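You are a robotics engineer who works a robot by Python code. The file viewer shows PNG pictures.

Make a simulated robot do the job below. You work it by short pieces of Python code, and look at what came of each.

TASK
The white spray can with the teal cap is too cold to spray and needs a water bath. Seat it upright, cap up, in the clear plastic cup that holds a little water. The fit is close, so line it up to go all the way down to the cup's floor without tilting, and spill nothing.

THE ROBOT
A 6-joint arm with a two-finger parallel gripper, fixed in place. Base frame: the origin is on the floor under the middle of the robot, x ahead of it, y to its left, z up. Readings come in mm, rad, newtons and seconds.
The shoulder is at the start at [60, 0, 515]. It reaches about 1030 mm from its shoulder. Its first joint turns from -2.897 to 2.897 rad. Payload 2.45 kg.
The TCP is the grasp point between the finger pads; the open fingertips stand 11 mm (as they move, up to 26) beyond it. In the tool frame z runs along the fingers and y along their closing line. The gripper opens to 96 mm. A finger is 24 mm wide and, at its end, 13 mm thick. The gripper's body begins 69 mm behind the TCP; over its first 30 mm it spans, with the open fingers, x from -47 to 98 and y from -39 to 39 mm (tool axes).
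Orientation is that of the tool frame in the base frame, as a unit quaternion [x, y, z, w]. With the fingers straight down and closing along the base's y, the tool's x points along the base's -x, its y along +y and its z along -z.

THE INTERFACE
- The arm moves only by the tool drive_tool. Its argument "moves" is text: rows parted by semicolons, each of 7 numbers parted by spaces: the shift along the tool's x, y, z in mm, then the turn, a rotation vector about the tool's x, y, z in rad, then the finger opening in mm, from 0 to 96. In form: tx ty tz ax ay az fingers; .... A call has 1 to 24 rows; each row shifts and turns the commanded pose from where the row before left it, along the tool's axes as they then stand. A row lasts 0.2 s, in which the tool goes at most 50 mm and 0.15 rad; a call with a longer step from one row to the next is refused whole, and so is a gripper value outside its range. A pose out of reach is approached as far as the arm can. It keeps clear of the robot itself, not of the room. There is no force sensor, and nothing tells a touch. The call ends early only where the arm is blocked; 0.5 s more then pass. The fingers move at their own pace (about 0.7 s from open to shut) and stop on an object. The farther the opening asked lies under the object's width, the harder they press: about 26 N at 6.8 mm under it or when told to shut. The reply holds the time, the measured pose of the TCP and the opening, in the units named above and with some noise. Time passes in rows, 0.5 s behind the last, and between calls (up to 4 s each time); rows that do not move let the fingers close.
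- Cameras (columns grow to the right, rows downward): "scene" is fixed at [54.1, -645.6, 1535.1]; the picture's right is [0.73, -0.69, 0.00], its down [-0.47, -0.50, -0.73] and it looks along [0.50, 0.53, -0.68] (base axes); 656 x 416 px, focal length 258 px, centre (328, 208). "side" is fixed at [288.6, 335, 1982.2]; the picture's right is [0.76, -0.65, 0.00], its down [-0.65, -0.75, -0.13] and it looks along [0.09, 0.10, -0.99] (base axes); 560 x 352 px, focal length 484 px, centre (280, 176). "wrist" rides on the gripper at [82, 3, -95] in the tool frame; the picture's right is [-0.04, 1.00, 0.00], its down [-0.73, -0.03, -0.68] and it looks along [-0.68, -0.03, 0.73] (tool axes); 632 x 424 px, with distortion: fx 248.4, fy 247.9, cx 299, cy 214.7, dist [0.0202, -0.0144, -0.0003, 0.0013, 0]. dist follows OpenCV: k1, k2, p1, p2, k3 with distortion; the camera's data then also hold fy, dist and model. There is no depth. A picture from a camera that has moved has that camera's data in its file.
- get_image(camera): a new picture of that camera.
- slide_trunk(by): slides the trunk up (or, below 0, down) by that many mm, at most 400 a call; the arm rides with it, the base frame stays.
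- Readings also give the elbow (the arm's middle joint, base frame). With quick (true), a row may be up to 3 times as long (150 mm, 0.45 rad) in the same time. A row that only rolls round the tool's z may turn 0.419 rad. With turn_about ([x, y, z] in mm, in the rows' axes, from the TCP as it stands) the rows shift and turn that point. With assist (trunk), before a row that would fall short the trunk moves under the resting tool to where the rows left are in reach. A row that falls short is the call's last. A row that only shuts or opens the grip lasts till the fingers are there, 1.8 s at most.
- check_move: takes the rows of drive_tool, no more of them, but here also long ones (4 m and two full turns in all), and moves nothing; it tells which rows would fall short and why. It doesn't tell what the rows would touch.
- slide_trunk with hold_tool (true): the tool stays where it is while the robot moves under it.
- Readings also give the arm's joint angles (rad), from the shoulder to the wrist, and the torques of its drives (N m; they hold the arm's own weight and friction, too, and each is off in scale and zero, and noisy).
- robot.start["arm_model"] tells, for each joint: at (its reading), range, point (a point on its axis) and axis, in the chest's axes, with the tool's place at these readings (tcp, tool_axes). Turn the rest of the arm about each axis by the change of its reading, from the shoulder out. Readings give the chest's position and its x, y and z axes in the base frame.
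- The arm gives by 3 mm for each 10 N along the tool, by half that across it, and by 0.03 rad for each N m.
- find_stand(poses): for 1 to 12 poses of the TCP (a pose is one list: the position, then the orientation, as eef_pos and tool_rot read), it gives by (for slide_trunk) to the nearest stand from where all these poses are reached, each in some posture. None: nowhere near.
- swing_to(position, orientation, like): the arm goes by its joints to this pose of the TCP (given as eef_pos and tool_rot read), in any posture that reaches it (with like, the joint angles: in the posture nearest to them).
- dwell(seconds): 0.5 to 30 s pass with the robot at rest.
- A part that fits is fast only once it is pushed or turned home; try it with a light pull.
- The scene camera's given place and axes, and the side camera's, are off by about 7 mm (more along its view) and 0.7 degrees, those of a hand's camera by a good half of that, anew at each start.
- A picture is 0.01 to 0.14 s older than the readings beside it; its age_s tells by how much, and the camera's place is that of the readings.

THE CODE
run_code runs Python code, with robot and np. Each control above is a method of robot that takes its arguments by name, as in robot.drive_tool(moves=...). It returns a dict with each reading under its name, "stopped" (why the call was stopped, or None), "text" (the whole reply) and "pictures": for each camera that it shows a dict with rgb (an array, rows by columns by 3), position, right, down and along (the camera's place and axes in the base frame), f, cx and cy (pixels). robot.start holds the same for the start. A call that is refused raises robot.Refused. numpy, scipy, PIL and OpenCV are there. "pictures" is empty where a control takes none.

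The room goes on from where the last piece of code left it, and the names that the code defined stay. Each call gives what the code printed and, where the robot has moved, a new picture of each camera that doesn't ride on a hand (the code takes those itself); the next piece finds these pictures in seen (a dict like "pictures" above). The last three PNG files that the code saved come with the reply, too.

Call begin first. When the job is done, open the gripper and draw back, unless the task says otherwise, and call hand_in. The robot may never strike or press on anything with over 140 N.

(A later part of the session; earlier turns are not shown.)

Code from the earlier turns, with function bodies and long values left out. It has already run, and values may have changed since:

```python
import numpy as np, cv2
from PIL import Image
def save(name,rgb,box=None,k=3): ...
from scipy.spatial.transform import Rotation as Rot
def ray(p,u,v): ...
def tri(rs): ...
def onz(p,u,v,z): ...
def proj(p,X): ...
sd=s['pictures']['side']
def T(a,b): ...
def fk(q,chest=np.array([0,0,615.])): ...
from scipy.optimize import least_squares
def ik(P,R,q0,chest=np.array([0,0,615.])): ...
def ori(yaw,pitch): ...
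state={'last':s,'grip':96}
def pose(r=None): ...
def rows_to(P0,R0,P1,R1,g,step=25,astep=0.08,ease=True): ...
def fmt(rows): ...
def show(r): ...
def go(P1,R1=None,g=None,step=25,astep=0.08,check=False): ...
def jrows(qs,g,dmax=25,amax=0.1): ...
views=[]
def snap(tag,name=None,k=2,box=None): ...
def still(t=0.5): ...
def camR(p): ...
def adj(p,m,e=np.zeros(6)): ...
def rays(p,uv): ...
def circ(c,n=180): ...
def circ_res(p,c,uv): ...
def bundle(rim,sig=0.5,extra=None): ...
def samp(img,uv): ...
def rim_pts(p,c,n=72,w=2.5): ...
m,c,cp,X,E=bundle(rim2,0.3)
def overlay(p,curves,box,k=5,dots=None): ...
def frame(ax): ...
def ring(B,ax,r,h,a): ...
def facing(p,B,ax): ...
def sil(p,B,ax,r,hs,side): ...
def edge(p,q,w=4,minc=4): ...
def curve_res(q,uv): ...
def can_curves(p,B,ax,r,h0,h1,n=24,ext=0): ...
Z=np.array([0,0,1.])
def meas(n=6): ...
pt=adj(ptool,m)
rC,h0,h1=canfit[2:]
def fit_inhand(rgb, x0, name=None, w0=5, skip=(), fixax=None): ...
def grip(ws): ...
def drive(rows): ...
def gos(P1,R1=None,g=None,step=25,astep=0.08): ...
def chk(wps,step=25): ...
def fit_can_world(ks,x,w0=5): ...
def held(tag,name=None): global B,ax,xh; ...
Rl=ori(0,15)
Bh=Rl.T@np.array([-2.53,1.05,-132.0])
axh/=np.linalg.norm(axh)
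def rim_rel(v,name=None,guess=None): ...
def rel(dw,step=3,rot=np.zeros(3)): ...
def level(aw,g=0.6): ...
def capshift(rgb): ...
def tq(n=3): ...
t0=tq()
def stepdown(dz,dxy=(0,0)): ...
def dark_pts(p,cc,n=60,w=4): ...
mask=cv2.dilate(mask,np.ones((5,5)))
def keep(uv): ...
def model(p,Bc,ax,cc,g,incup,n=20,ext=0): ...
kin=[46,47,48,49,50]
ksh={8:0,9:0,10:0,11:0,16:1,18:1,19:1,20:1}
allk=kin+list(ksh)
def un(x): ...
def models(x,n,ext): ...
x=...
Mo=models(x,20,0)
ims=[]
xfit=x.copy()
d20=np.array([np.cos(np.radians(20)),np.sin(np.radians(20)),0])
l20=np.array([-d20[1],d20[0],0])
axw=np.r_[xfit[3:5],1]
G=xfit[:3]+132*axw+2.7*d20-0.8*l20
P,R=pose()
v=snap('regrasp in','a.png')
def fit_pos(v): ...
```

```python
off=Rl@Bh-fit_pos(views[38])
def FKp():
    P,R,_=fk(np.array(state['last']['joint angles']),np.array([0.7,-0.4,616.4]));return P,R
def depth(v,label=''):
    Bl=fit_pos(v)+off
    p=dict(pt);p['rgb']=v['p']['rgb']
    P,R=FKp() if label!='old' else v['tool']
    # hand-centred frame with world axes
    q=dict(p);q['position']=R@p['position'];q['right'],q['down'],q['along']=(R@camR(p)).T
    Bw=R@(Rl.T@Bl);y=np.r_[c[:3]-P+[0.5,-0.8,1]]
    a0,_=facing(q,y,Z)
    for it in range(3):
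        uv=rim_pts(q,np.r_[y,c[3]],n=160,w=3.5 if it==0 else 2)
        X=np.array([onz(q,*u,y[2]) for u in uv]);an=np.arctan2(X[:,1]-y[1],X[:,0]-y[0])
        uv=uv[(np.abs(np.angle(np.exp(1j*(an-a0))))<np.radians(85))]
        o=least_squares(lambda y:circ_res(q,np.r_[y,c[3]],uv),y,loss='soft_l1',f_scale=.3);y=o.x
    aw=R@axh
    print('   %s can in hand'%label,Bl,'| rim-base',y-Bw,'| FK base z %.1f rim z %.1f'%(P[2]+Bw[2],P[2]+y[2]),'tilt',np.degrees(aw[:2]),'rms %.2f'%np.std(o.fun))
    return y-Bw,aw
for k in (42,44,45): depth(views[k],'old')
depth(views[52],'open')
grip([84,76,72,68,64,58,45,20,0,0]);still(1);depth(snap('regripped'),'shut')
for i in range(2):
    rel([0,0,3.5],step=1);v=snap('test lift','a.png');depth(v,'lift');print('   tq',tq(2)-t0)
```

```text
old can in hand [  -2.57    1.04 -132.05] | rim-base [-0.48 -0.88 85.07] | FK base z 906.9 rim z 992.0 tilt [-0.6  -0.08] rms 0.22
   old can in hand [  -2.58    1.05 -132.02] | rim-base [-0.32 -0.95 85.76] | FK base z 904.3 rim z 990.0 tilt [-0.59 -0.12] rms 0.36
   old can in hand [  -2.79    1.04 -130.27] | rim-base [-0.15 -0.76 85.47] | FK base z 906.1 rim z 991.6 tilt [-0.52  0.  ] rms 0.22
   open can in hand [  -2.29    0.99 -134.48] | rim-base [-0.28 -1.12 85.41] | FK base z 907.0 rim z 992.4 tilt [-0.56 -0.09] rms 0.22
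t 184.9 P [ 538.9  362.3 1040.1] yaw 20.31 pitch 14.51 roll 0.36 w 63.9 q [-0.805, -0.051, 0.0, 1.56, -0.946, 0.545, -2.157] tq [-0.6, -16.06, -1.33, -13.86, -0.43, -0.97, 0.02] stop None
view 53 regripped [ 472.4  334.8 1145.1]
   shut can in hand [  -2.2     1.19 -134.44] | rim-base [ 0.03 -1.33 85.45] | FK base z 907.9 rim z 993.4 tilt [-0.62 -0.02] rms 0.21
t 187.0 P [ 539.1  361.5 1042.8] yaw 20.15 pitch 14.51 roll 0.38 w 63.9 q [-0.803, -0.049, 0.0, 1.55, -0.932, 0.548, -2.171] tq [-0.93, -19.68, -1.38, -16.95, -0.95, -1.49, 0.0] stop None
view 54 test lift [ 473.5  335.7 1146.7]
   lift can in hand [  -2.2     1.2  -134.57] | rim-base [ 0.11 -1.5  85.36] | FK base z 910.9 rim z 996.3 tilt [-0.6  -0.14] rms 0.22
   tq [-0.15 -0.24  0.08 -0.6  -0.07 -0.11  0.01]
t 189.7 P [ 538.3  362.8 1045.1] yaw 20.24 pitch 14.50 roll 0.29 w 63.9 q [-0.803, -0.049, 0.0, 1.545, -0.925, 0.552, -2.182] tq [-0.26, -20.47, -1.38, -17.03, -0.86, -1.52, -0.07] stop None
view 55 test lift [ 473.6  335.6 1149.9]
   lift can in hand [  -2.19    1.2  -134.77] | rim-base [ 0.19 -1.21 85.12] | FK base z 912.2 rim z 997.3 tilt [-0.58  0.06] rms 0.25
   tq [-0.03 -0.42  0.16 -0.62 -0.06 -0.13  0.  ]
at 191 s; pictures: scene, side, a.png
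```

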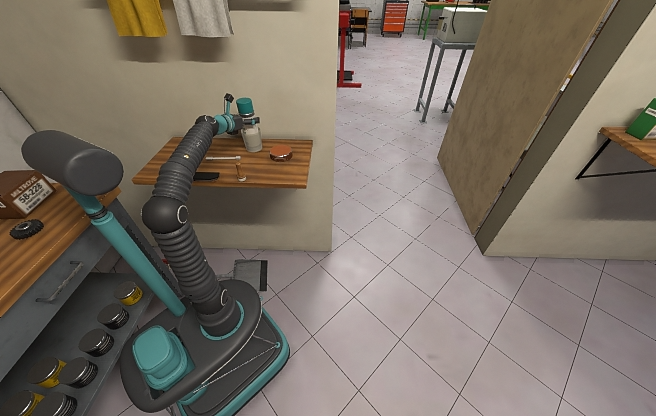

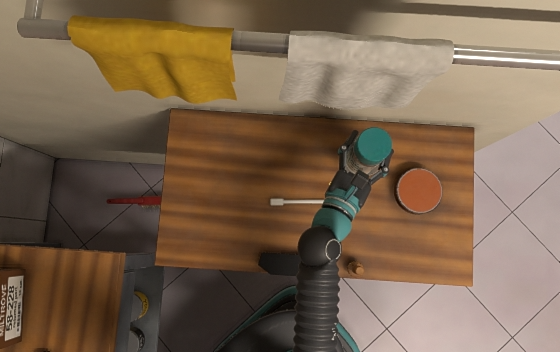

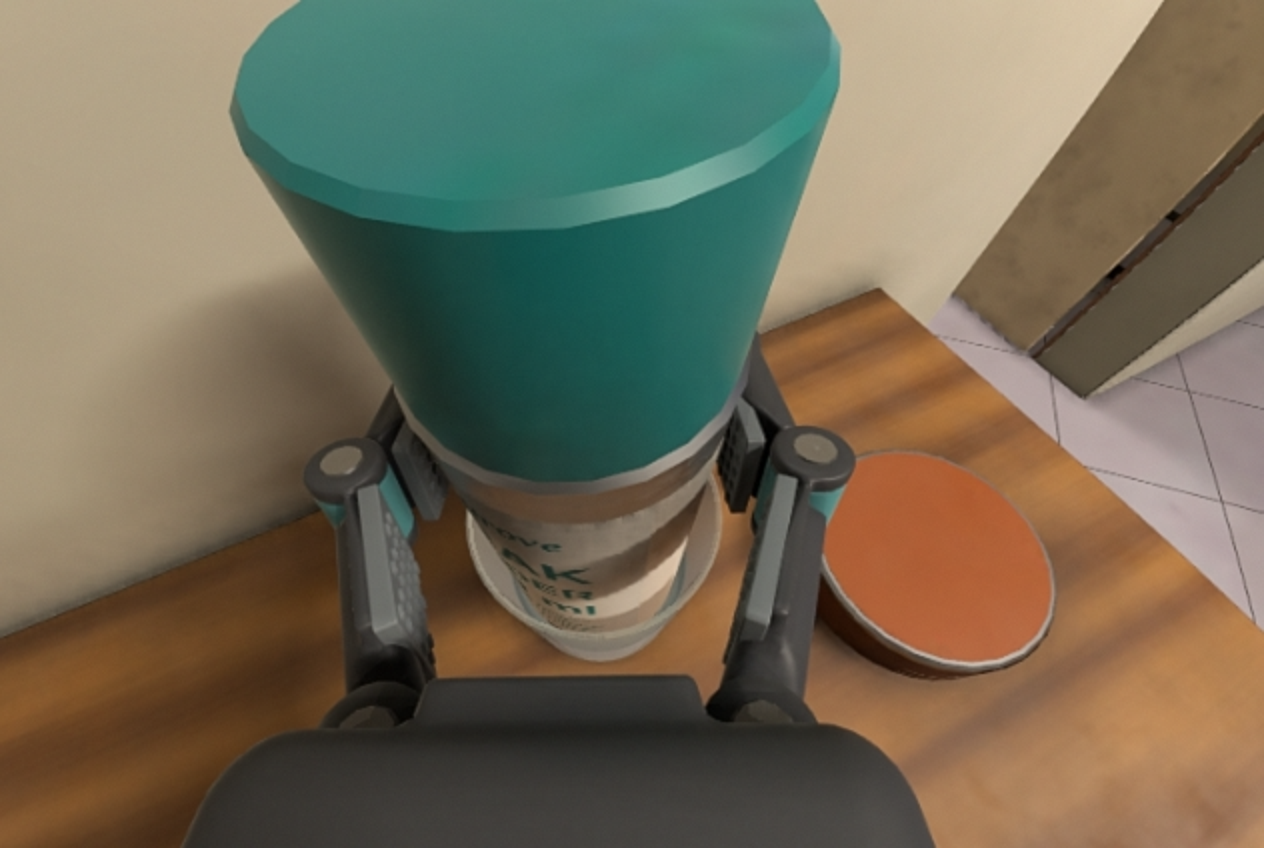

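```python
def force():
    dt=tq(2)-t0;print('   dtq',dt,'~N',round(dt[1]/0.48,1),round(dt[3]/0.57,1));return dt[3]/0.57
def pivot(rotw,dw=(0,0,0),n=3,h=134.5):
    # turn about the can's base centre
    P0,R0=pose();rotw=np.array(rotw,float);sh=np.array(dw,float)+np.cross(rotw,[0,0,h])
    drive([np.r_[R0.T@sh/n,R0.T@rotw/n,state['grip']] for _ in range(n)]);still(0.5)
rel([0,0,-5],step=1);depth(snap('back down'),'down');force()
pivot(l20*np.radians(0.6),(0,0,-2));depth(snap('levelled'),'level');force()
for i in range(4):
    rel([0,0,-2],step=1);v=snap('press','a.png');dd,aw=depth(v,'press');F=force()
    if F>17: break
```

```text
t 192.4 P [ 540.4  362.3 1040.3] yaw 20.15 pitch 14.51 roll 0.38 w 63.9 q [-0.803, -0.049, 0.0, 1.557, -0.941, 0.545, -2.162] tq [-0.22, -20.14, -1.46, -16.72, -0.94, -1.63, -0.03] stop None
view 56 back down [ 472.5  335.4 1145.3]
   down can in hand [  -2.26    1.2  -134.62] | rim-base [ 0.34 -1.28 84.86] | FK base z 907.8 rim z 992.7 tilt [-0.55 -0.  ] rms 0.22
   dtq [ 0.02 -0.31  0.09 -0.57 -0.06 -0.08  0.  ] ~N -0.6 -1.0
t 195.0 P [ 540.9  363.2 1040.7] yaw 20.38 pitch 14.86 roll -0.03 w 63.9 q [-0.799, -0.047, 0.0, 1.552, -0.922, 0.546, -2.176] tq [-1.03, -14.76, -1.38, -12.79, -0.15, -0.45, -0.11] stop None
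view 57 levelled [ 474.9  335.7 1144.5]
   level can in hand [  -2.29    1.21 -134.54] | rim-base [ 0.23 -1.4  84.85] | FK base z 907.7 rim z 992.6 tilt [-0.14 -0.13] rms 0.29
   dtq [-0.28  4.77  0.12  3.9   0.73  0.97 -0.06] ~N 9.9 6.8
t 197.0 P [ 540.9  363.3 1040.5] yaw 20.36 pitch 14.89 roll 0.13 w 63.9 q [-0.799, -0.047, 0.0, 1.552, -0.922, 0.548, -2.176] tq [-0.63, -13.01, -1.35, -10.27, 0.01, -0.22, 0.01] stop None
view 58 press [ 474.7  335.7 1144.2]
   press can in hand [  -2.29    1.21 -134.48] | rim-base [ 0.23 -1.43 85.05] | FK base z 907.9 rim z 992.9 tilt [-0.16 -0.14] rms 0.25
   dtq [-0.37  6.23  0.19  5.75  0.98  1.21  0.03] ~N 13.0 10.1
t 199.1 P [ 539.8  361.4 1039.6] yaw 20.43 pitch 14.78 roll 0.06 w 63.9 q [-0.799, -0.047, 0.0, 1.557, -0.932, 0.545, -2.166] tq [-1.39, -8.8, -1.4, -8.28, 0.5, 0.33, 0.03] stop None
view 59 press [ 475.3  334.6 1145. ]
   press can in hand [  -2.29    1.21 -134.57] | rim-base [ 0.45 -1.25 85.83] | FK base z 905.7 rim z 991.5 tilt [-0.14 -0.05] rms 0.23
   dtq [-0.5   9.65  0.09  7.81  1.36  1.59  0.07] ~N 20.1 13.7
t 201.2 P [ 538.8  362.6 1038.4] yaw 20.36 pitch 14.61 roll 0.02 w 63.9 q [-0.801, -0.051, 0.0, 1.562, -0.942, 0.539, -2.155] tq [-1.2, -6.22, -1.37, -5.65, 0.83, 0.63, 0.04] stop None
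view 60 press [ 472.8  335.1 1142.2]
   press can in hand [  -2.3     1.21 -134.54] | rim-base [ 0.22 -1.32 86.56] | FK base z 906.0 rim z 992.6 tilt [-0.49 -0.18] rms 0.17
   dtq [-0.57 12.78  0.16 10.18  1.8   2.18  0.03] ~N 26.6 17.9
at 203 s; pictures: scene, side, a.png
```

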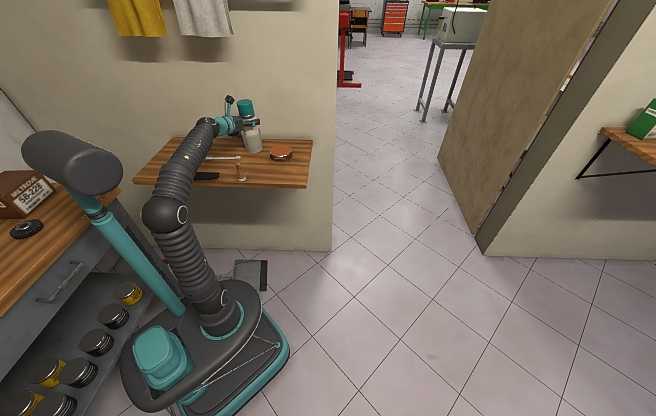

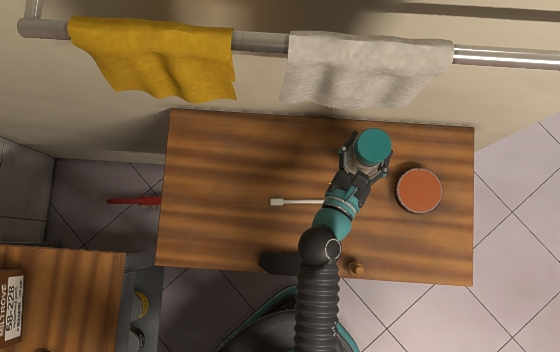

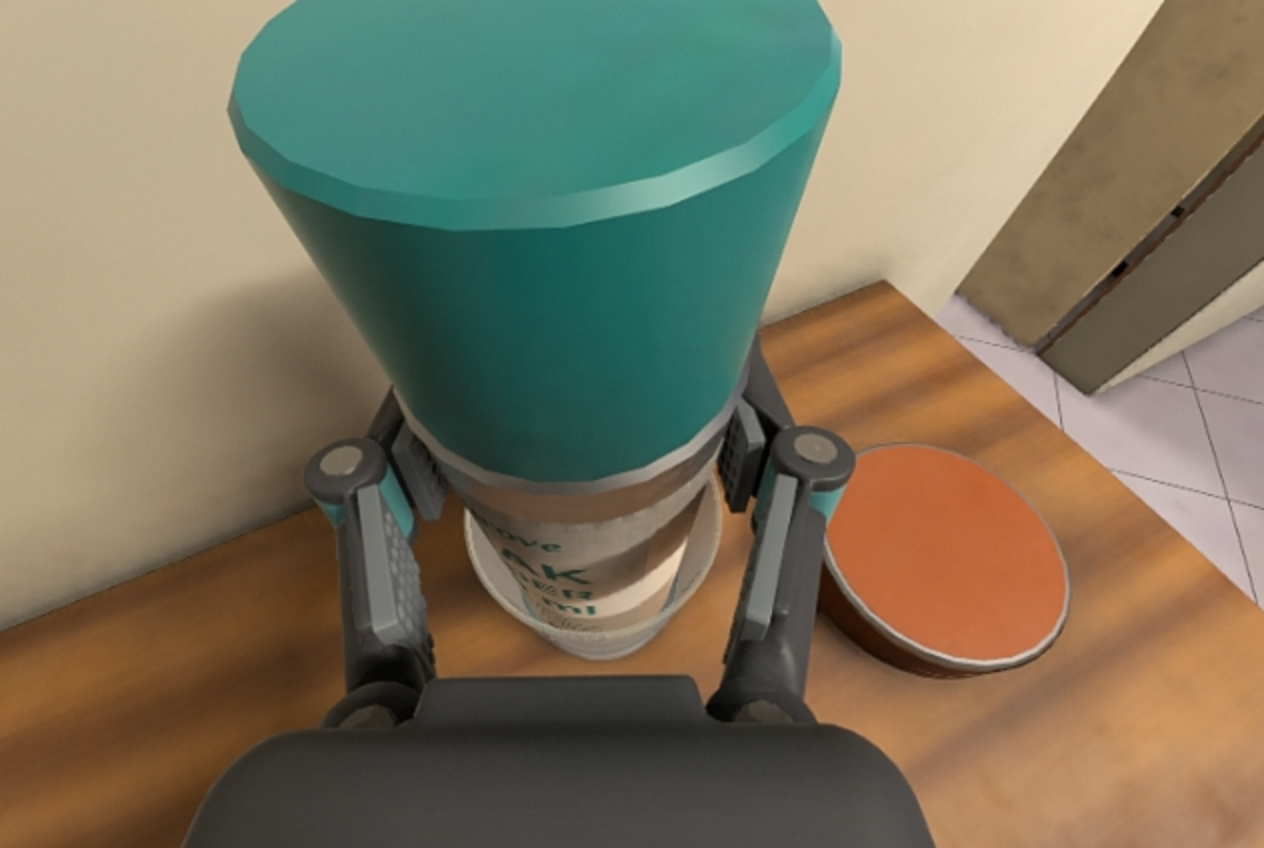

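```python
for i in range(4):
    pivot(level(aw,0.7),(0,0,-1.5),n=2);v=snap('press','a.png');dd,aw=depth(v,'press');F=force()
    if F>28: break
```

```text
t 203.2 P [ 539.7  361.9 1038. ] yaw 20.36 pitch 14.61 roll 0.02 w 63.9 q [-0.799, -0.049, 0.0, 1.562, -0.939, 0.539, -2.157] tq [-0.01, -7.03, -1.4, -4.84, 0.88, 0.96, -0.03] stop None
view 61 press [ 474.7  334.5 1142.9]
   press can in hand [  -2.32    1.2  -134.5 ] | rim-base [ 0.32 -1.26 86.97] | FK base z 905.0 rim z 992.0 tilt [-0.19 -0.18] rms 0.18
   dtq [-1.09 15.65  0.07 12.4   2.17  2.6   0.03] ~N 32.6 21.8
t 205.3 P [ 540.   362.  1037.8] yaw 20.38 pitch 14.86 roll -0.03 w 63.9 q [-0.799, -0.047, 0.0, 1.56, -0.93, 0.543, -2.166] tq [-0.46, -2.07, -1.4, -2.02, 1.22, 1.34, -0.01] stop None
view 62 press [ 474.7  334.3 1142.7]
   press can in hand [  -2.28    1.2  -134.51] | rim-base [ 0.1  -1.23 86.91] | FK base z 904.7 rim z 991.6 tilt [-0.07 -0.05] rms 0.34
   dtq [-1.25 16.97  0.09 14.12  2.43  2.88 -0.07] ~N 35.4 24.8
t 207.3 P [ 540.4  362.3 1038.9] yaw 20.47 pitch 14.96 roll 0.03 w 63.9 q [-0.798, -0.047, 0.0, 1.557, -0.922, 0.543, -2.173] tq [-0.87, -2.01, -1.32, -0.52, 1.61, 1.83, -0.08] stop None
view 63 press [ 475.   334.1 1142.5]
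   press can in hand [  -2.15    1.15 -134.63] | rim-base [-0.22 -1.43 87.46] | FK base z 904.5 rim z 991.9 tilt [ 0.02 -0.2 ] rms 0.23
   dtq [-0.55 18.2   0.01 15.35  2.46  3.31 -0.07] ~N 37.9 26.9
t 209.6 P [ 540.6  362.6 1037.5] yaw 20.45 pitch 15.03 roll 0.01 w 63.9 q [-0.799, -0.045, 0.0, 1.559, -0.925, 0.545, -2.171] tq [-2.13, -0.23, -1.51, 0.01, 1.76, 1.92, -0.15] stop None
view 64 press [ 475.2  335.1 1141. ]
   press can in hand [  -2.18    1.07 -133.72] | rim-base [ 0.15 -0.7  87.48] | FK base z 903.5 rim z 990.9 tilt [0.22 0.16] rms 0.15
   dtq [-1.19 18.85 -0.01 16.25  2.59  3.33 -0.12] ~N 39.3 28.5
at 211 s; pictures: scene, side, a.png
```

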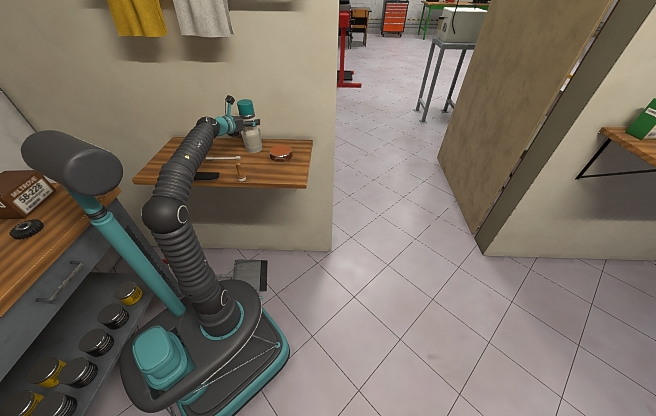

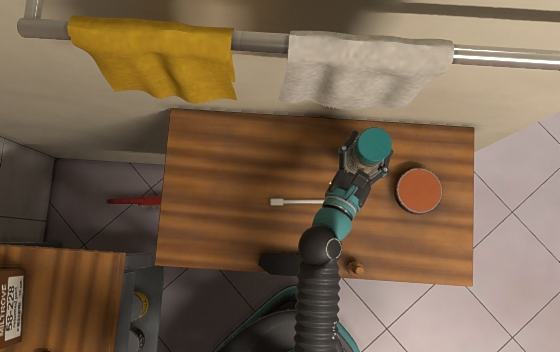

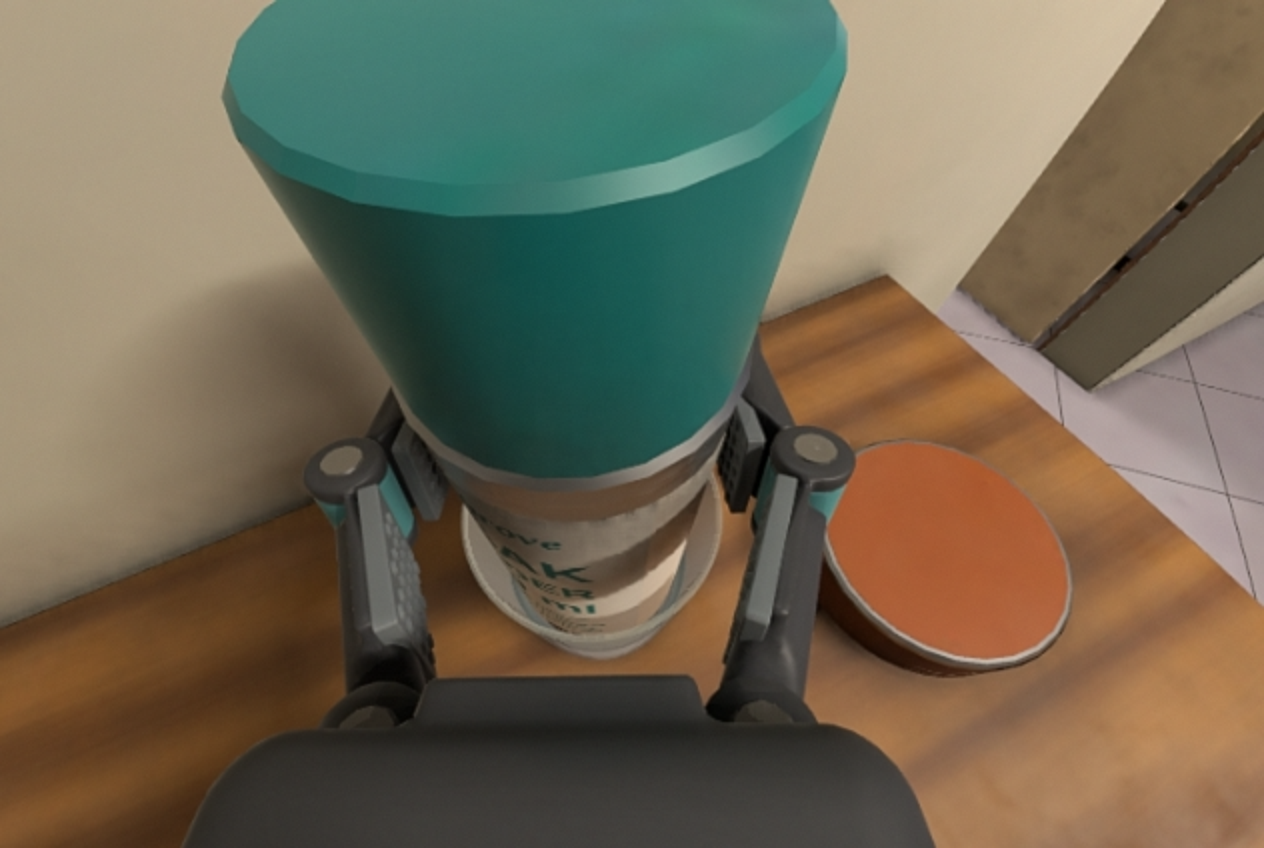

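```python
def cone(amp=1.0,turns=2,n=10,h=134):
    P0,R0=pose();Bp=P0-np.array([0,0,h]);rows=[];P,R=P0,R0
    seq=[(0.5,0)]+[(1,2*np.pi*i/n) for i in range(turns*n+1)]+[(0.5,0),(0,0)]
    for a,ph in seq:
        Q=Rot.from_rotvec(np.radians(amp*a)*np.array([np.cos(ph),np.sin(ph),0])).as_matrix()
        Pn=Bp+Q@(P0-Bp);Rn=Q@R0
        rows.append(np.r_[R.T@(Pn-P),Rot.from_matrix(R.T@Rn).as_rotvec(),state['grip']]);P,R=Pn,Rn
    drive(rows);still(0.5)
rel([0,0,2.5],step=1);depth(snap('eased'),'eased');force()
cone(1.0);v=snap('rocked','a.png');dd,aw=depth(v,'rocked');force()
cone(1.3);v=snap('rocked','a.png');dd,aw=depth(v,'rocked');force()
```

```text
t 211.8 P [ 540.6  362.8 1037.4] yaw 20.45 pitch 15.30 roll 0.13 w 63.9 q [-0.799, -0.045, 0.0, 1.557, -0.918, 0.546, -2.18] tq [-1.47, -4.03, -1.36, -4.18, 1.19, 1.01, -0.14] stop None
view 65 eased [ 475.3  335.6 1141.1]
   eased can in hand [  -2.2     1.06 -133.57] | rim-base [ 0.13 -0.76 87.29] | FK base z 904.3 rim z 991.6 tilt [0.23 0.2 ] rms 0.22
   dtq [-1.11 15.05  0.07 12.44  2.01  2.45 -0.12] ~N 31.4 21.8
t 218.4 P [ 540.3  362.  1036. ] yaw 20.40 pitch 15.11 roll -0.07 w 63.9 q [-0.798, -0.047, 0.0, 1.56, -0.925, 0.543, -2.169] tq [-1.36, -5.9, -1.47, -5.68, 0.96, 0.81, -0.02] stop None
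view 66 rocked [ 475.2  335.1 1140.5]
   rocked can in hand [  -1.9     1.12 -133.43] | rim-base [-0.33 -1.14 87.78] | FK base z 904.4 rim z 992.2 tilt [0.21 0.02] rms 0.21
   dtq [-0.47 13.53  0.06 10.75  1.82  2.25 -0.05] ~N 28.2 18.9
t 225.1 P [ 540.1  362.1 1035.6] yaw 20.45 pitch 14.87 roll 0.04 w 63.9 q [-0.799, -0.047, 0.0, 1.564, -0.932, 0.541, -2.162] tq [-1.04, -5.88, -1.41, -5.83, 0.65, 0.88, -0.26] stop None
view 67 rocked [ 474.4  334.6 1141.2]
   rocked can in hand [  -1.73    1.2  -133.03] | rim-base [-0.69 -1.51 87.71] | FK base z 904.6 rim z 992.3 tilt [ 0.09 -0.09] rms 0.29
   dtq [-0.4  13.7   0.15 10.82  1.57  2.41 -0.12] ~N 28.5 19.0
at 227 s; pictures: scene, side, a.png
```

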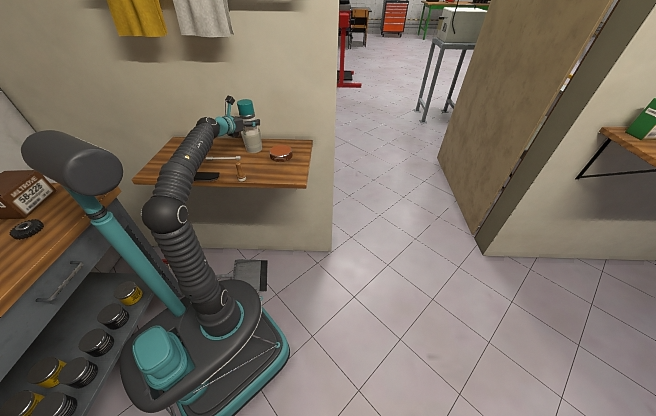

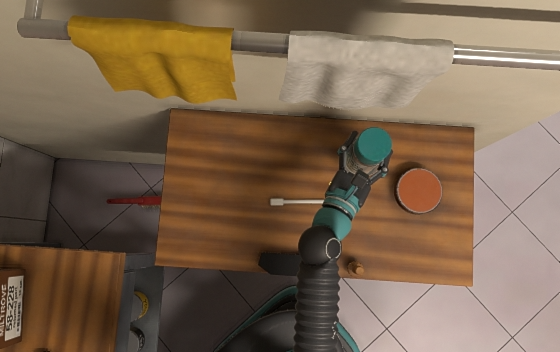

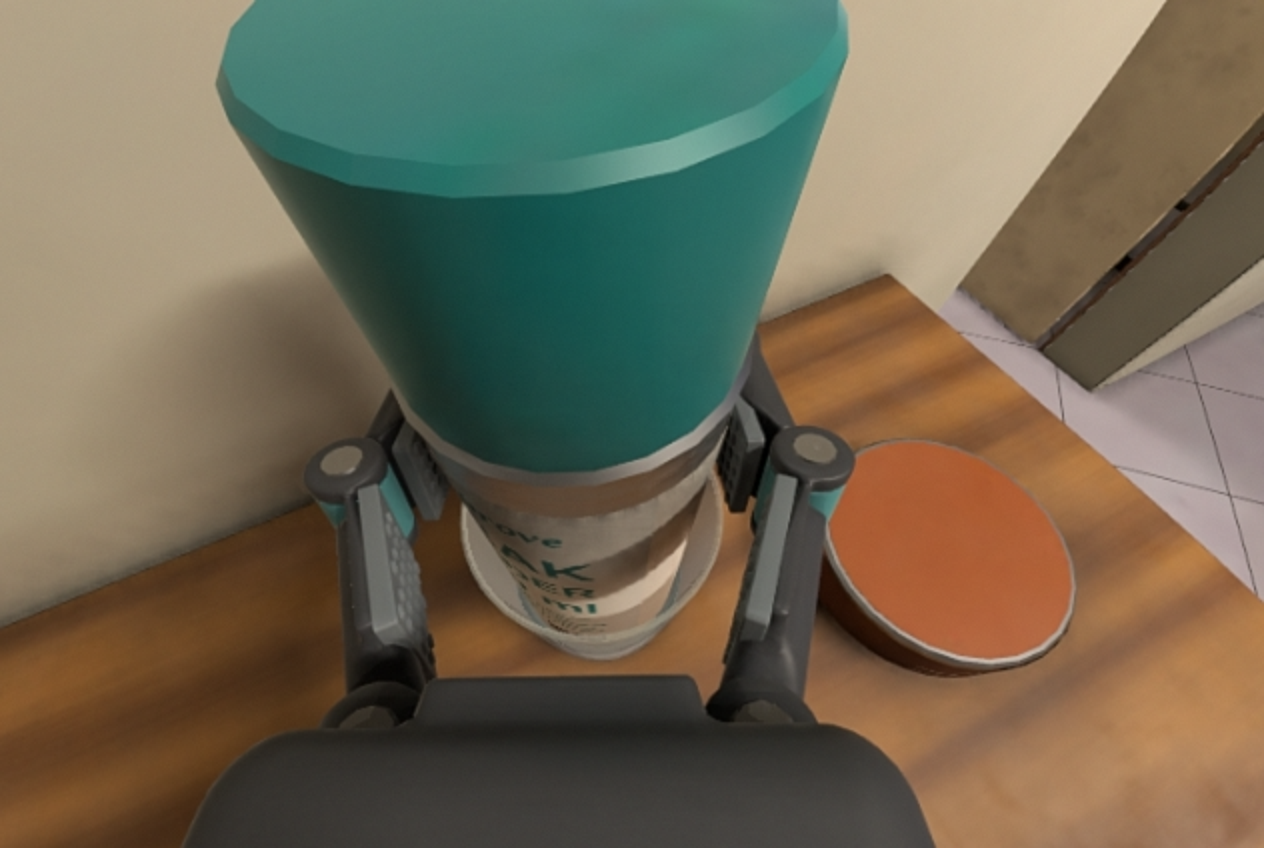

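```python
for i in range(5):
    rel([0,0,2],step=1);v=snap('unload');dd,aw=depth(v,'unload');F=force()
    if F<7: break
```

```text
t 227.1 P [ 540.5  362.4 1035.6] yaw 20.36 pitch 15.04 roll 0.10 w 63.9 q [-0.799, -0.045, 0.0, 1.559, -0.922, 0.545, -2.173] tq [0.15, -8.18, -1.38, -8.67, 0.33, 0.21, -0.25] stop None
view 68 unload [ 474.6  334.8 1141.4]
   unload can in hand [  -1.69    1.19 -133.  ] | rim-base [-0.81 -1.57 87.62] | FK base z 905.5 rim z 993.1 tilt [ 0.05 -0.09] rms 0.16
   dtq [-0.5  10.91  0.15  8.07  1.31  1.83 -0.2 ] ~N 22.7 14.2
t 229.3 P [ 539.8  362.7 1036.5] yaw 20.45 pitch 15.30 roll 0.13 w 63.9 q [-0.799, -0.045, 0.0, 1.557, -0.92, 0.546, -2.178] tq [-1.15, -12.15, -1.45, -10.93, -0.1, -0.36, -0.1] stop None
view 69 unload [ 475.8  335.7 1140.7]
   unload can in hand [  -1.75    1.17 -133.14] | rim-base [-0.67 -1.34 87.6 ] | FK base z 904.8 rim z 992.4 tilt [0.19 0.2 ] rms 0.19
   dtq [-0.18  7.88  0.17  5.29  0.9   1.27 -0.14] ~N 16.4 9.3
t 231.6 P [ 541.4  363.7 1036. ] yaw 20.42 pitch 15.68 roll 0.38 w 63.9 q [-0.799, -0.042, 0.0, 1.55, -0.906, 0.555, -2.194] tq [-0.71, -17.76, -1.39, -15.39, -0.86, -1.26, -0.01] stop None
view 70 unload [ 477.4  336.6 1142. ]
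   unload can in hand [  -1.82    1.17 -133.1 ] | rim-base [-0.47 -1.16 87.57] | FK base z 905.0 rim z 992.6 tilt [0.48 0.45] rms 0.20
   dtq [ 0.01  0.14  0.08  0.01 -0.05 -0.01 -0.02] ~N 0.3 0.0
at 233 s; pictures: scene, side
```

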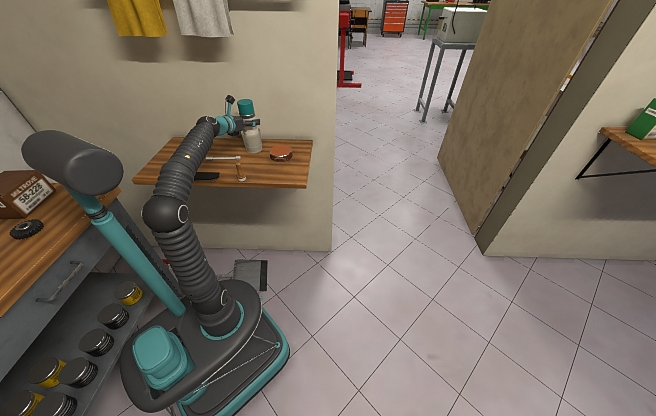

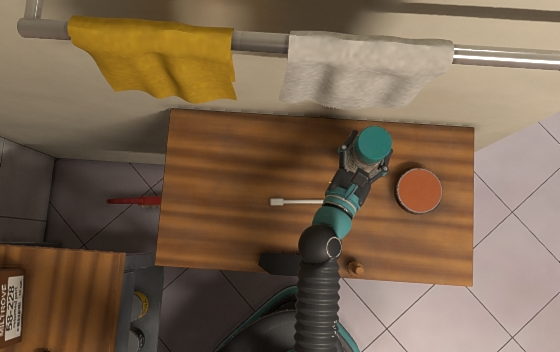

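```python
pivot(level(aw,0.5),(0,0,-1.2),n=2);depth(snap('rest'),'rest');force()
grip([40,55,62,66,70,75,82,90,96,96]);still(2);depth(snap('released2'),'released')
P,R=pose();hd=np.array([R[0,2],R[1,2],0]);hd/=np.linalg.norm(hd)
kin=[]
def look(name=None):
    still();snap('final',name);kin.append(len(views)-1)
gos(P-75*hd+[0,0,12],R,step=10);look('a.png')
gos([440,310,1130],ori(18,12),step=18);look()
gos([490,235,1130],ori(20,12),step=18);look()
gos([425,320,1140],ori(15,12),step=20)
gos([405,420,1135],ori(5,12),step=20);look('b.png')
gos([425,445,1135],ori(-12,12),step=20);look()
print(kin)
```

```text
t 233.8 P [ 541.   363.4 1036.3] yaw 20.16 pitch 15.42 roll 0.38 w 63.9 q [-0.799, -0.045, 0.0, 1.555, -0.918, 0.55, -2.182] tq [-0.3, -15.27, -1.49, -12.46, -0.16, -0.2, -0.09] stop None
view 71 rest [ 476.   336.4 1141.2]
   rest can in hand [  -1.74    1.18 -133.29] | rim-base [-0.73 -1.55 87.38] | FK base z 905.6 rim z 993.0 tilt [0.24 0.25] rms 0.23
   dtq [ 0.09  3.67  0.12  4.27  0.57  1.07 -0.01] ~N 7.7 7.5
t 238.7 P [ 540.2  362.3 1035.5] yaw 20.25 pitch 15.40 roll 0.29 w 95.9 q [-0.799, -0.045, 0.0, 1.557, -0.92, 0.548, -2.18] tq [-0.61, -16.51, -1.28, -14.09, -0.47, -0.99, -0.02] stop None
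view 72 released2 [ 476.4  336.2 1141.3]
   released can in hand [  -2.01    1.34 -131.85] | rim-base [-0.57 -1.07 86.96] | FK base z 905.9 rim z 992.9 tilt [0.2  0.33] rms 0.17
t 243.2 P [ 471.   336.6 1047.3] yaw 20.25 pitch 15.40 roll 0.29 w 95.9 q [-0.895, -0.197, 0.0, 1.676, -0.969, 0.646, -2.129] tq [0.09, -10.78, -1.4, -14.36, -0.49, -0.91, -0.08] stop None
view 73 final [ 405.7  311.6 1152.1]
t 245.6 P [ 438.4  310.5 1130.3] yaw 18.01 pitch 12.07 roll -0.10 w 95.9 q [-0.949, -0.237, 0.0, 1.517, -0.935, 0.801, -2.231] tq [-0.84, -8.9, -1.52, -13.05, -0.75, -1.02, -0.02] stop None
view 74 final [ 368.7  285.2 1231.5]
t 248.1 P [ 492.4  235.1 1130.7] yaw 20.07 pitch 12.26 roll -0.11 w 95.9 q [-0.613, -0.281, 0.0, 1.555, -0.487, 0.571, -2.665] tq [-1.07, -7.55, -1.36, -13.85, -0.26, -1.43, -0.01] stop None
view 75 final [ 421.5  207.1 1230.7]
t 250.9 P [ 424.4  319.6 1140.6] yaw 14.70 pitch 12.04 roll 0.08 w 95.9 q [-1.044, -0.211, 0.0, 1.471, -1.037, 0.934, -2.149] tq [-0.55, -9.73, -1.45, -13.38, -0.96, -0.87, 0.01] stop None
t 253.0 P [ 404.   419.3 1133.5] yaw 5.22 pitch 12.10 roll -0.06 w 95.9 q [-1.262, 0.059, 0.0, 1.21, -1.236, 1.264, -1.965] tq [-0.25, -18.18, -1.37, -12.54, -1.1, -0.77, -0.11] stop None
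view 76 final [ 327.7  410.1 1234.2]
t 255.1 P [ 423.3  447.6 1133.4] yaw -12.09 pitch 11.82 roll 0.11 w 95.9 q [-1.271, 0.34, 0.0, 0.831, -1.346, 1.569, -1.981] tq [-0.15, -27.92, -1.3, -12.16, -1.37, -0.62, -0.04] stop None
view 77 final [ 348.7  458.8 1234.9]
[73, 74, 75, 76, 77]
at 256 s; pictures: scene, side, a.png, b.png
```

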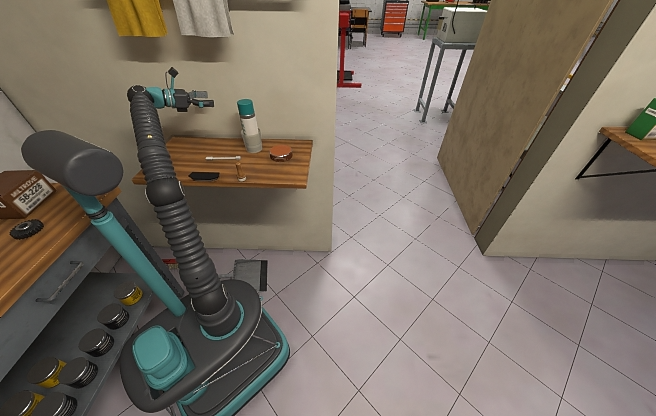

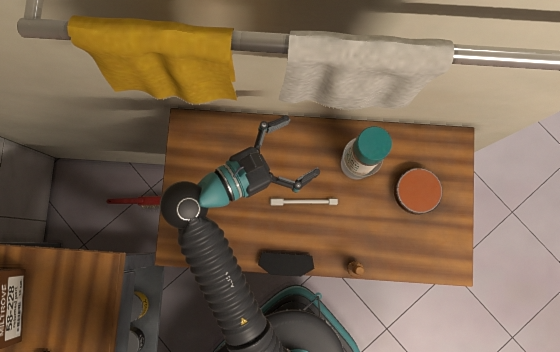

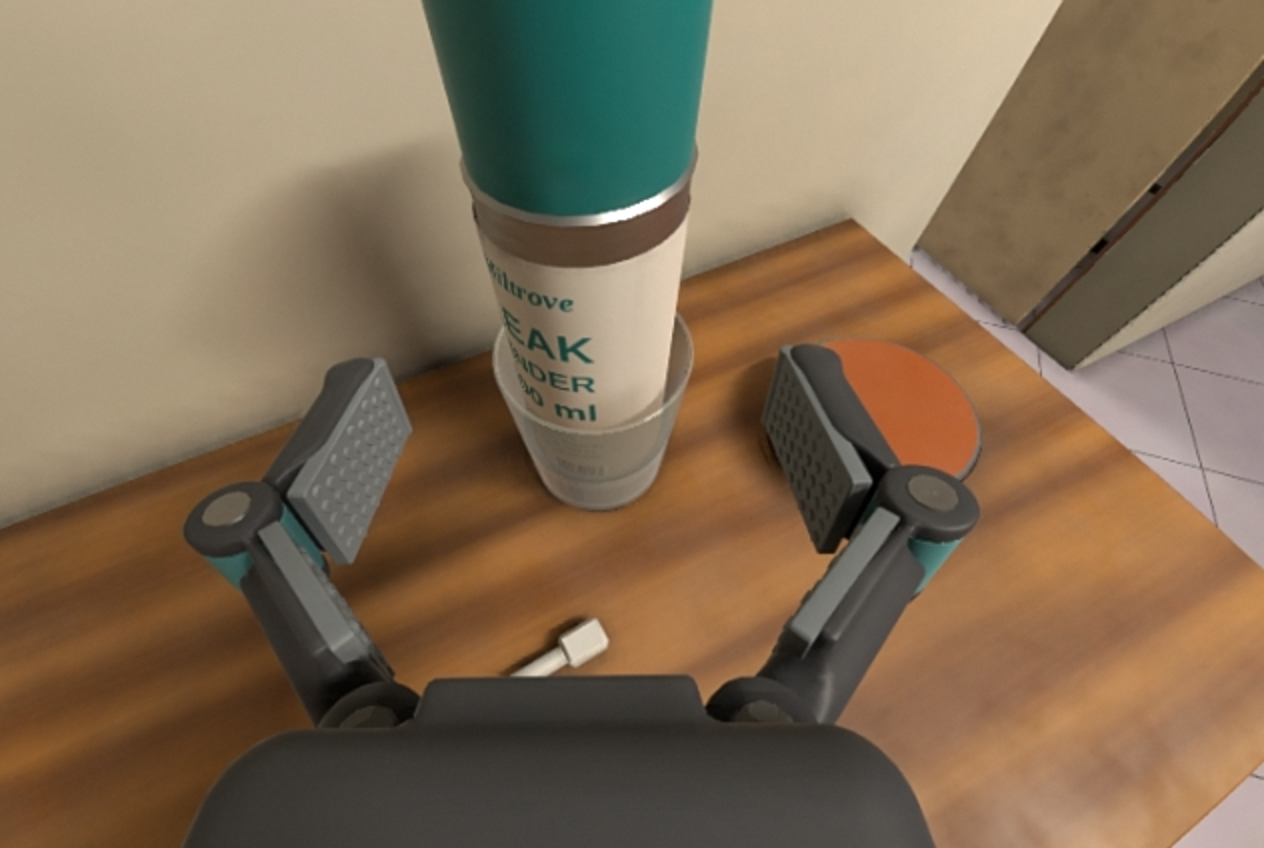

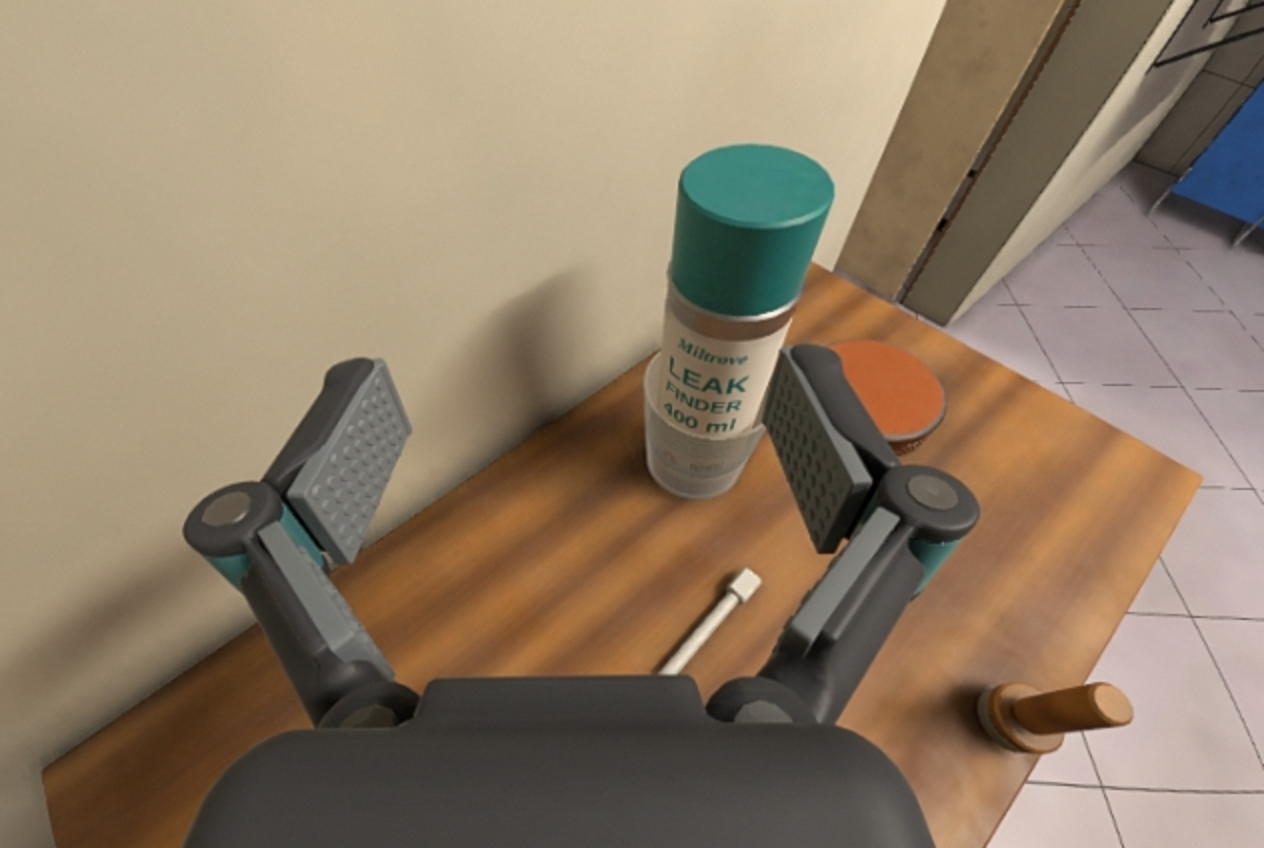

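```python
allk=kin+list(ksh)
x=np.r_[c[0]+.5,c[1]+.5,904.5,0,0,c[0]+.5,c[1],xfit[7:15],np.zeros(6*len(allk))]
for it in range(3):
    ob={}
    for k,(p,M) in models(x,16,0).items():
        for n_,C in M.items():
            q=proj(p,C)
            if q[:,1].min()<6: continue
            if n_=='rim':
                uv=rim_pts(p,np.r_[x[5:7],c[2:]],n=72,w=2.5)
                uv=uv[np.linalg.norm(uv[:,None]-proj(p,models(x,60,0)[k][1]['rim'])[None],axis=2).min(1)<3]
            else: uv=edge(p,q,4 if it==0 else 2)
            ob[k,n_]=keep(uv)
    def f(x):
        Ee=un(x)[5];r=[(Ee[:,:3]/.8).ravel(),(Ee[:,3:]/.002).ravel()]
        for k,(p,M) in models(x,30,.2).items():
            r+=[curve_res(proj(p,C),ob[k,n_])/.6 for n_,C in M.items() if (k,n_) in ob]
        return np.concatenate(r)
    o=least_squares(f,x,loss='soft_l1',x_scale='jac',max_nfev=12);x=o.x
    sg=np.sqrt(np.diag(np.linalg.inv(o.jac.T@o.jac)))
    print('base',x[:3],sg[:3],'tilt',np.degrees(x[3:5]),np.degrees(sg[3:5]),'cup',x[5:7],'rms',np.std(o.fun))
now=robot.get_image(camera='side')['pictures']['side']['rgb']
save('a.png',np.vstack([sd['rgb'][90:300,140:490],now[90:300,140:490]]),None,3)
save('b.png',robot.get_image(camera='scene')['pictures']['scene']['rgb'],(170,85,320,195),7)
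```

```text
base [538.88 362.48 905.34] [0.77 0.81 0.43] tilt [0.04 0.4 ] [0.2  0.14] cup [537.99 362.01] rms 0.9656433238585274
base [538.65 362.48 905.37] [0.76 0.8  0.41] tilt [0.08 0.39] [0.2  0.13] cup [537.97 362.  ] rms 0.5824671325168493
base [538.63 362.47 905.33] [0.76 0.8  0.41] tilt [0.09 0.4 ] [0.2  0.13] cup [537.95 362.01] rms 0.5868887478020585
at 256 s; pictures: a.png, b.png
```

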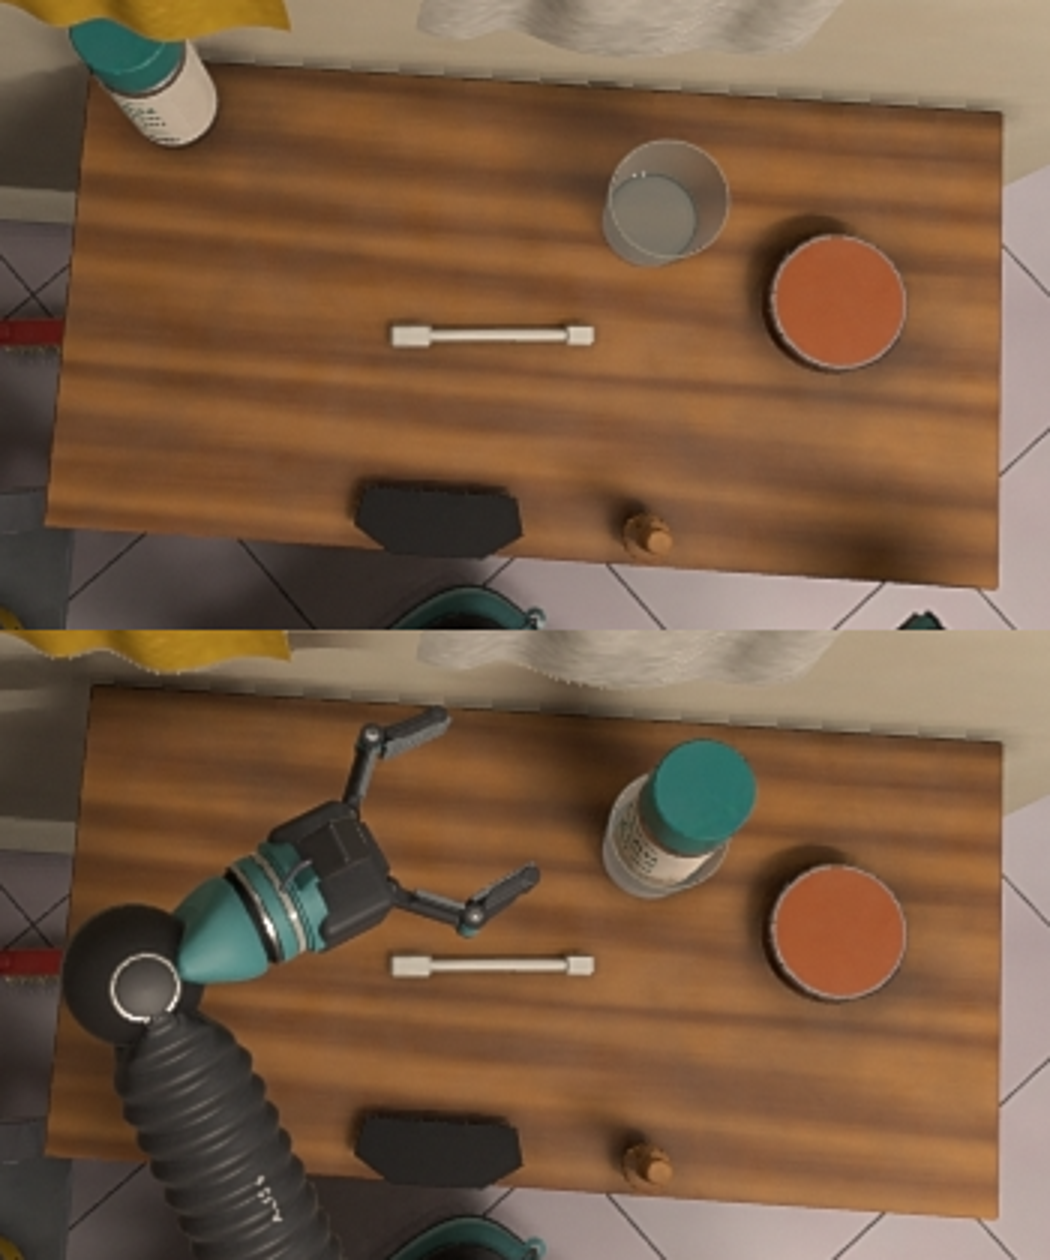

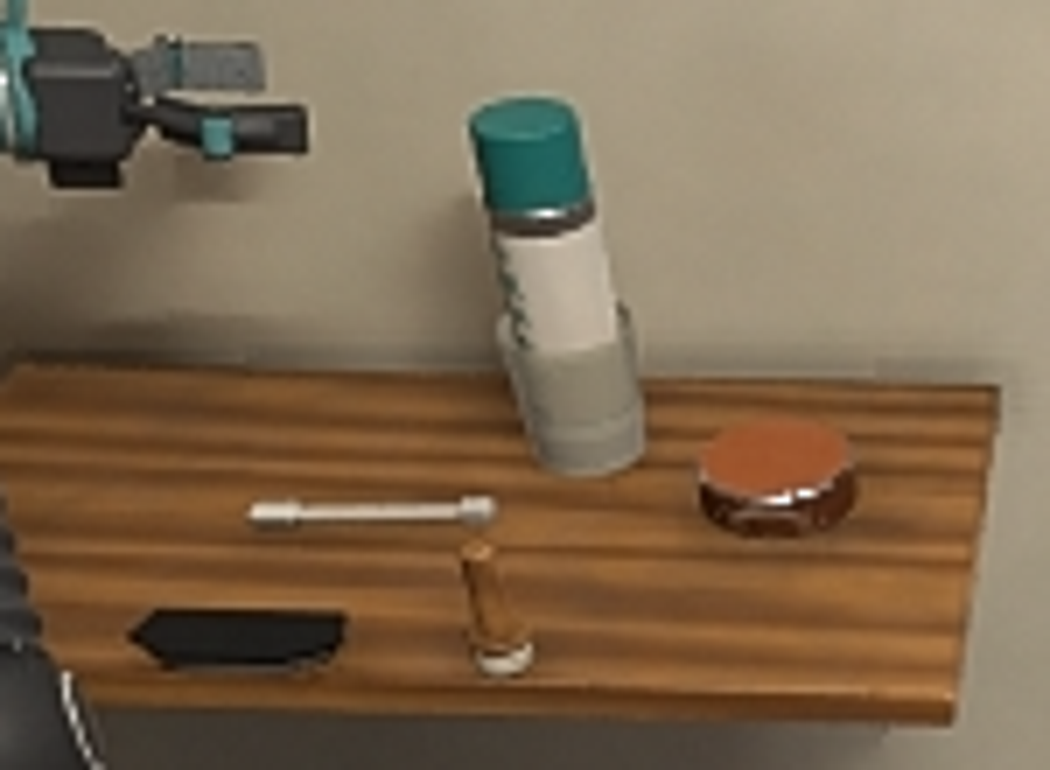

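```python
zs=np.arange(890,918,.25);W=1000;H=900
img=np.full((H,W,3),255,np.uint8)
for j,k in enumerate([4,5,7,9,19,18,10,20]):
    p=adj(views[k]['p'],m,E[k] if k<len(E) else np.zeros(6))
    C0=np.r_[c[:2],900];a0,D=facing(p,C0,Z);aa=a0+np.linspace(-.5,.5,41)
    # align on the cup's outer foot
    uv=edge(p,proj(p,ring(C0,Z,35.36,1,a0+np.linspace(-1,1,30))),3);uv=uv[uv[:,0]<628]
    o=least_squares(lambda y:circ_res(p,[y[0],y[1],901,35.36],uv),c[:2],loss='soft_l1',f_scale=.3);C0[:2]=o.x
    pr=np.array([[samp(p['rgb'][...,ch].astype(float),proj(p,ring(C0,Z,33.6+(z-903)*.068,z-900,aa))).mean() for ch in range(3)] for z in zs])
    y0=(j+1)*108
    for ch,col in enumerate([(220,0,0),(0,160,0),(0,0,220)]):
        v_=pr[:,ch]-pr[zs==905][0,ch]
        cv2.polylines(img,[np.c_[(zs-890)/28*W,y0-45-np.clip(v_,-20,20)*2.5].astype(np.int32)],False,col,1)
    cv2.putText(img,'v%d el %.0f'%(k,np.degrees(np.arctan2(p['position'][2]-903,D-34))),(860,y0-80),0,.5,(0,0,0))
for z in range(890,918,2):
    X_=int((z-890)/28*W);cv2.line(img,(X_,0),(X_,H),(200,200,200));cv2.putText(img,str(z),(X_+2,H-5),0,.5,(0,0,0))
Image.fromarray(img).save('a.png')
```

```text
at 256 s; pictures: a.png
```

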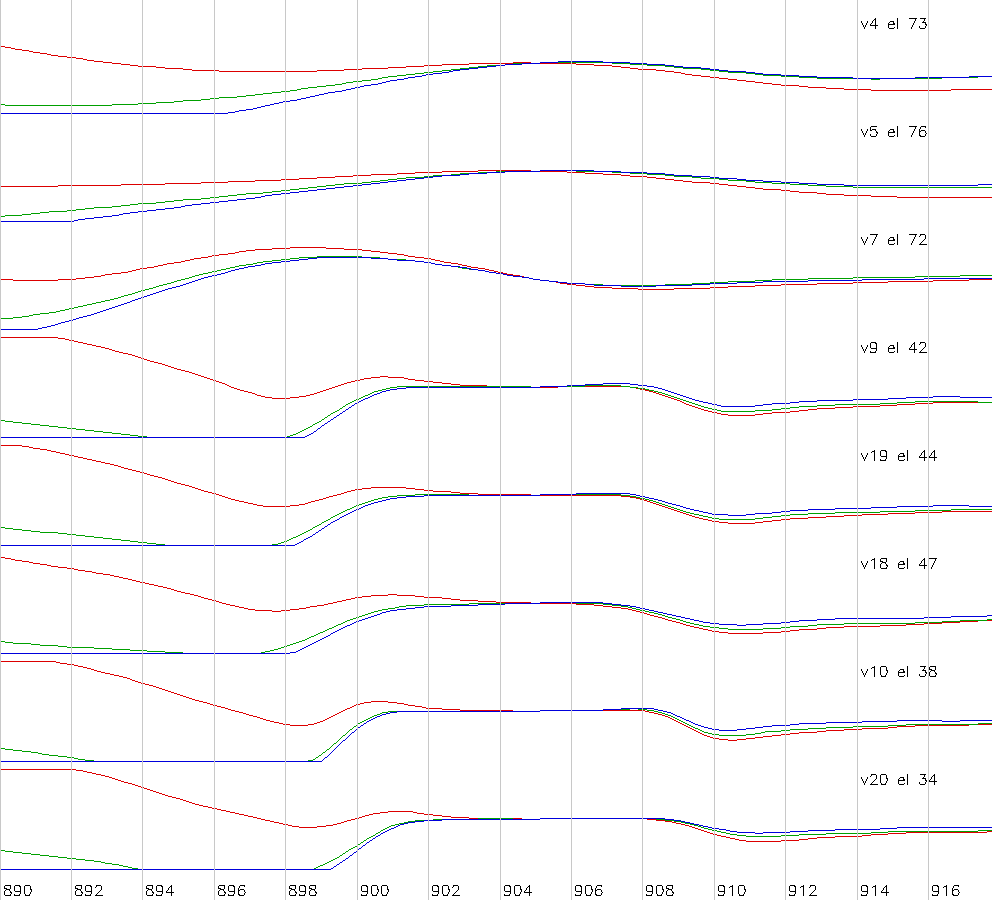

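```python
xfit2=x.copy()
capc=xfit2[:3]+215*np.r_[xfit2[3:5],1];print(capc)
gos([430,390,1160],ori(12,22),step=20)
gos([470,338,1168],ori(20,30),g=20,step=20)
tp=capc-15*d20;tp[2]=1160
gos(tp,ori(20,30),step=12);still();v=snap('over cap','a.png')
sc4=robot.get_image(camera='scene')['pictures']['scene'];save('b.png',sc4['rgb'],(190,25,310,165),7)
```

```text
[ 538.97  363.97 1120.33]
t 257.7 P [ 430.9  390.1 1159.8] yaw 11.97 pitch 21.73 roll 0.09 w 95.9 q [-1.117, 0.059, 0.0, 1.028, -0.887, 1.23, -2.311] tq [-0.19, -17.82, -1.34, -11.25, -0.84, -1.21, 0.01] stop None
t 259.3 P [ 468.5  337.2 1168.3] yaw 20.57 pitch 29.95 roll -0.54 w 19.8 q [-0.866, 0.051, 0.0, 0.916, -0.464, 1.225, -2.691] tq [-0.94, -16.15, -1.27, -11.12, -0.49, -1.33, 0.04] stop None
t 261.3 P [ 526.2  359.7 1158.7] yaw 19.61 pitch 30.24 roll 0.16 w 19.8 q [-0.801, 0.199, 0.0, 0.75, -0.419, 1.229, -2.751] tq [-1.02, -21.86, -1.38, -10.84, -0.42, -1.5, 0.02] stop None
view 78 over cap [ 488.5  343.3 1278.9]
at 262 s; pictures: scene, side, a.png, b.png
```

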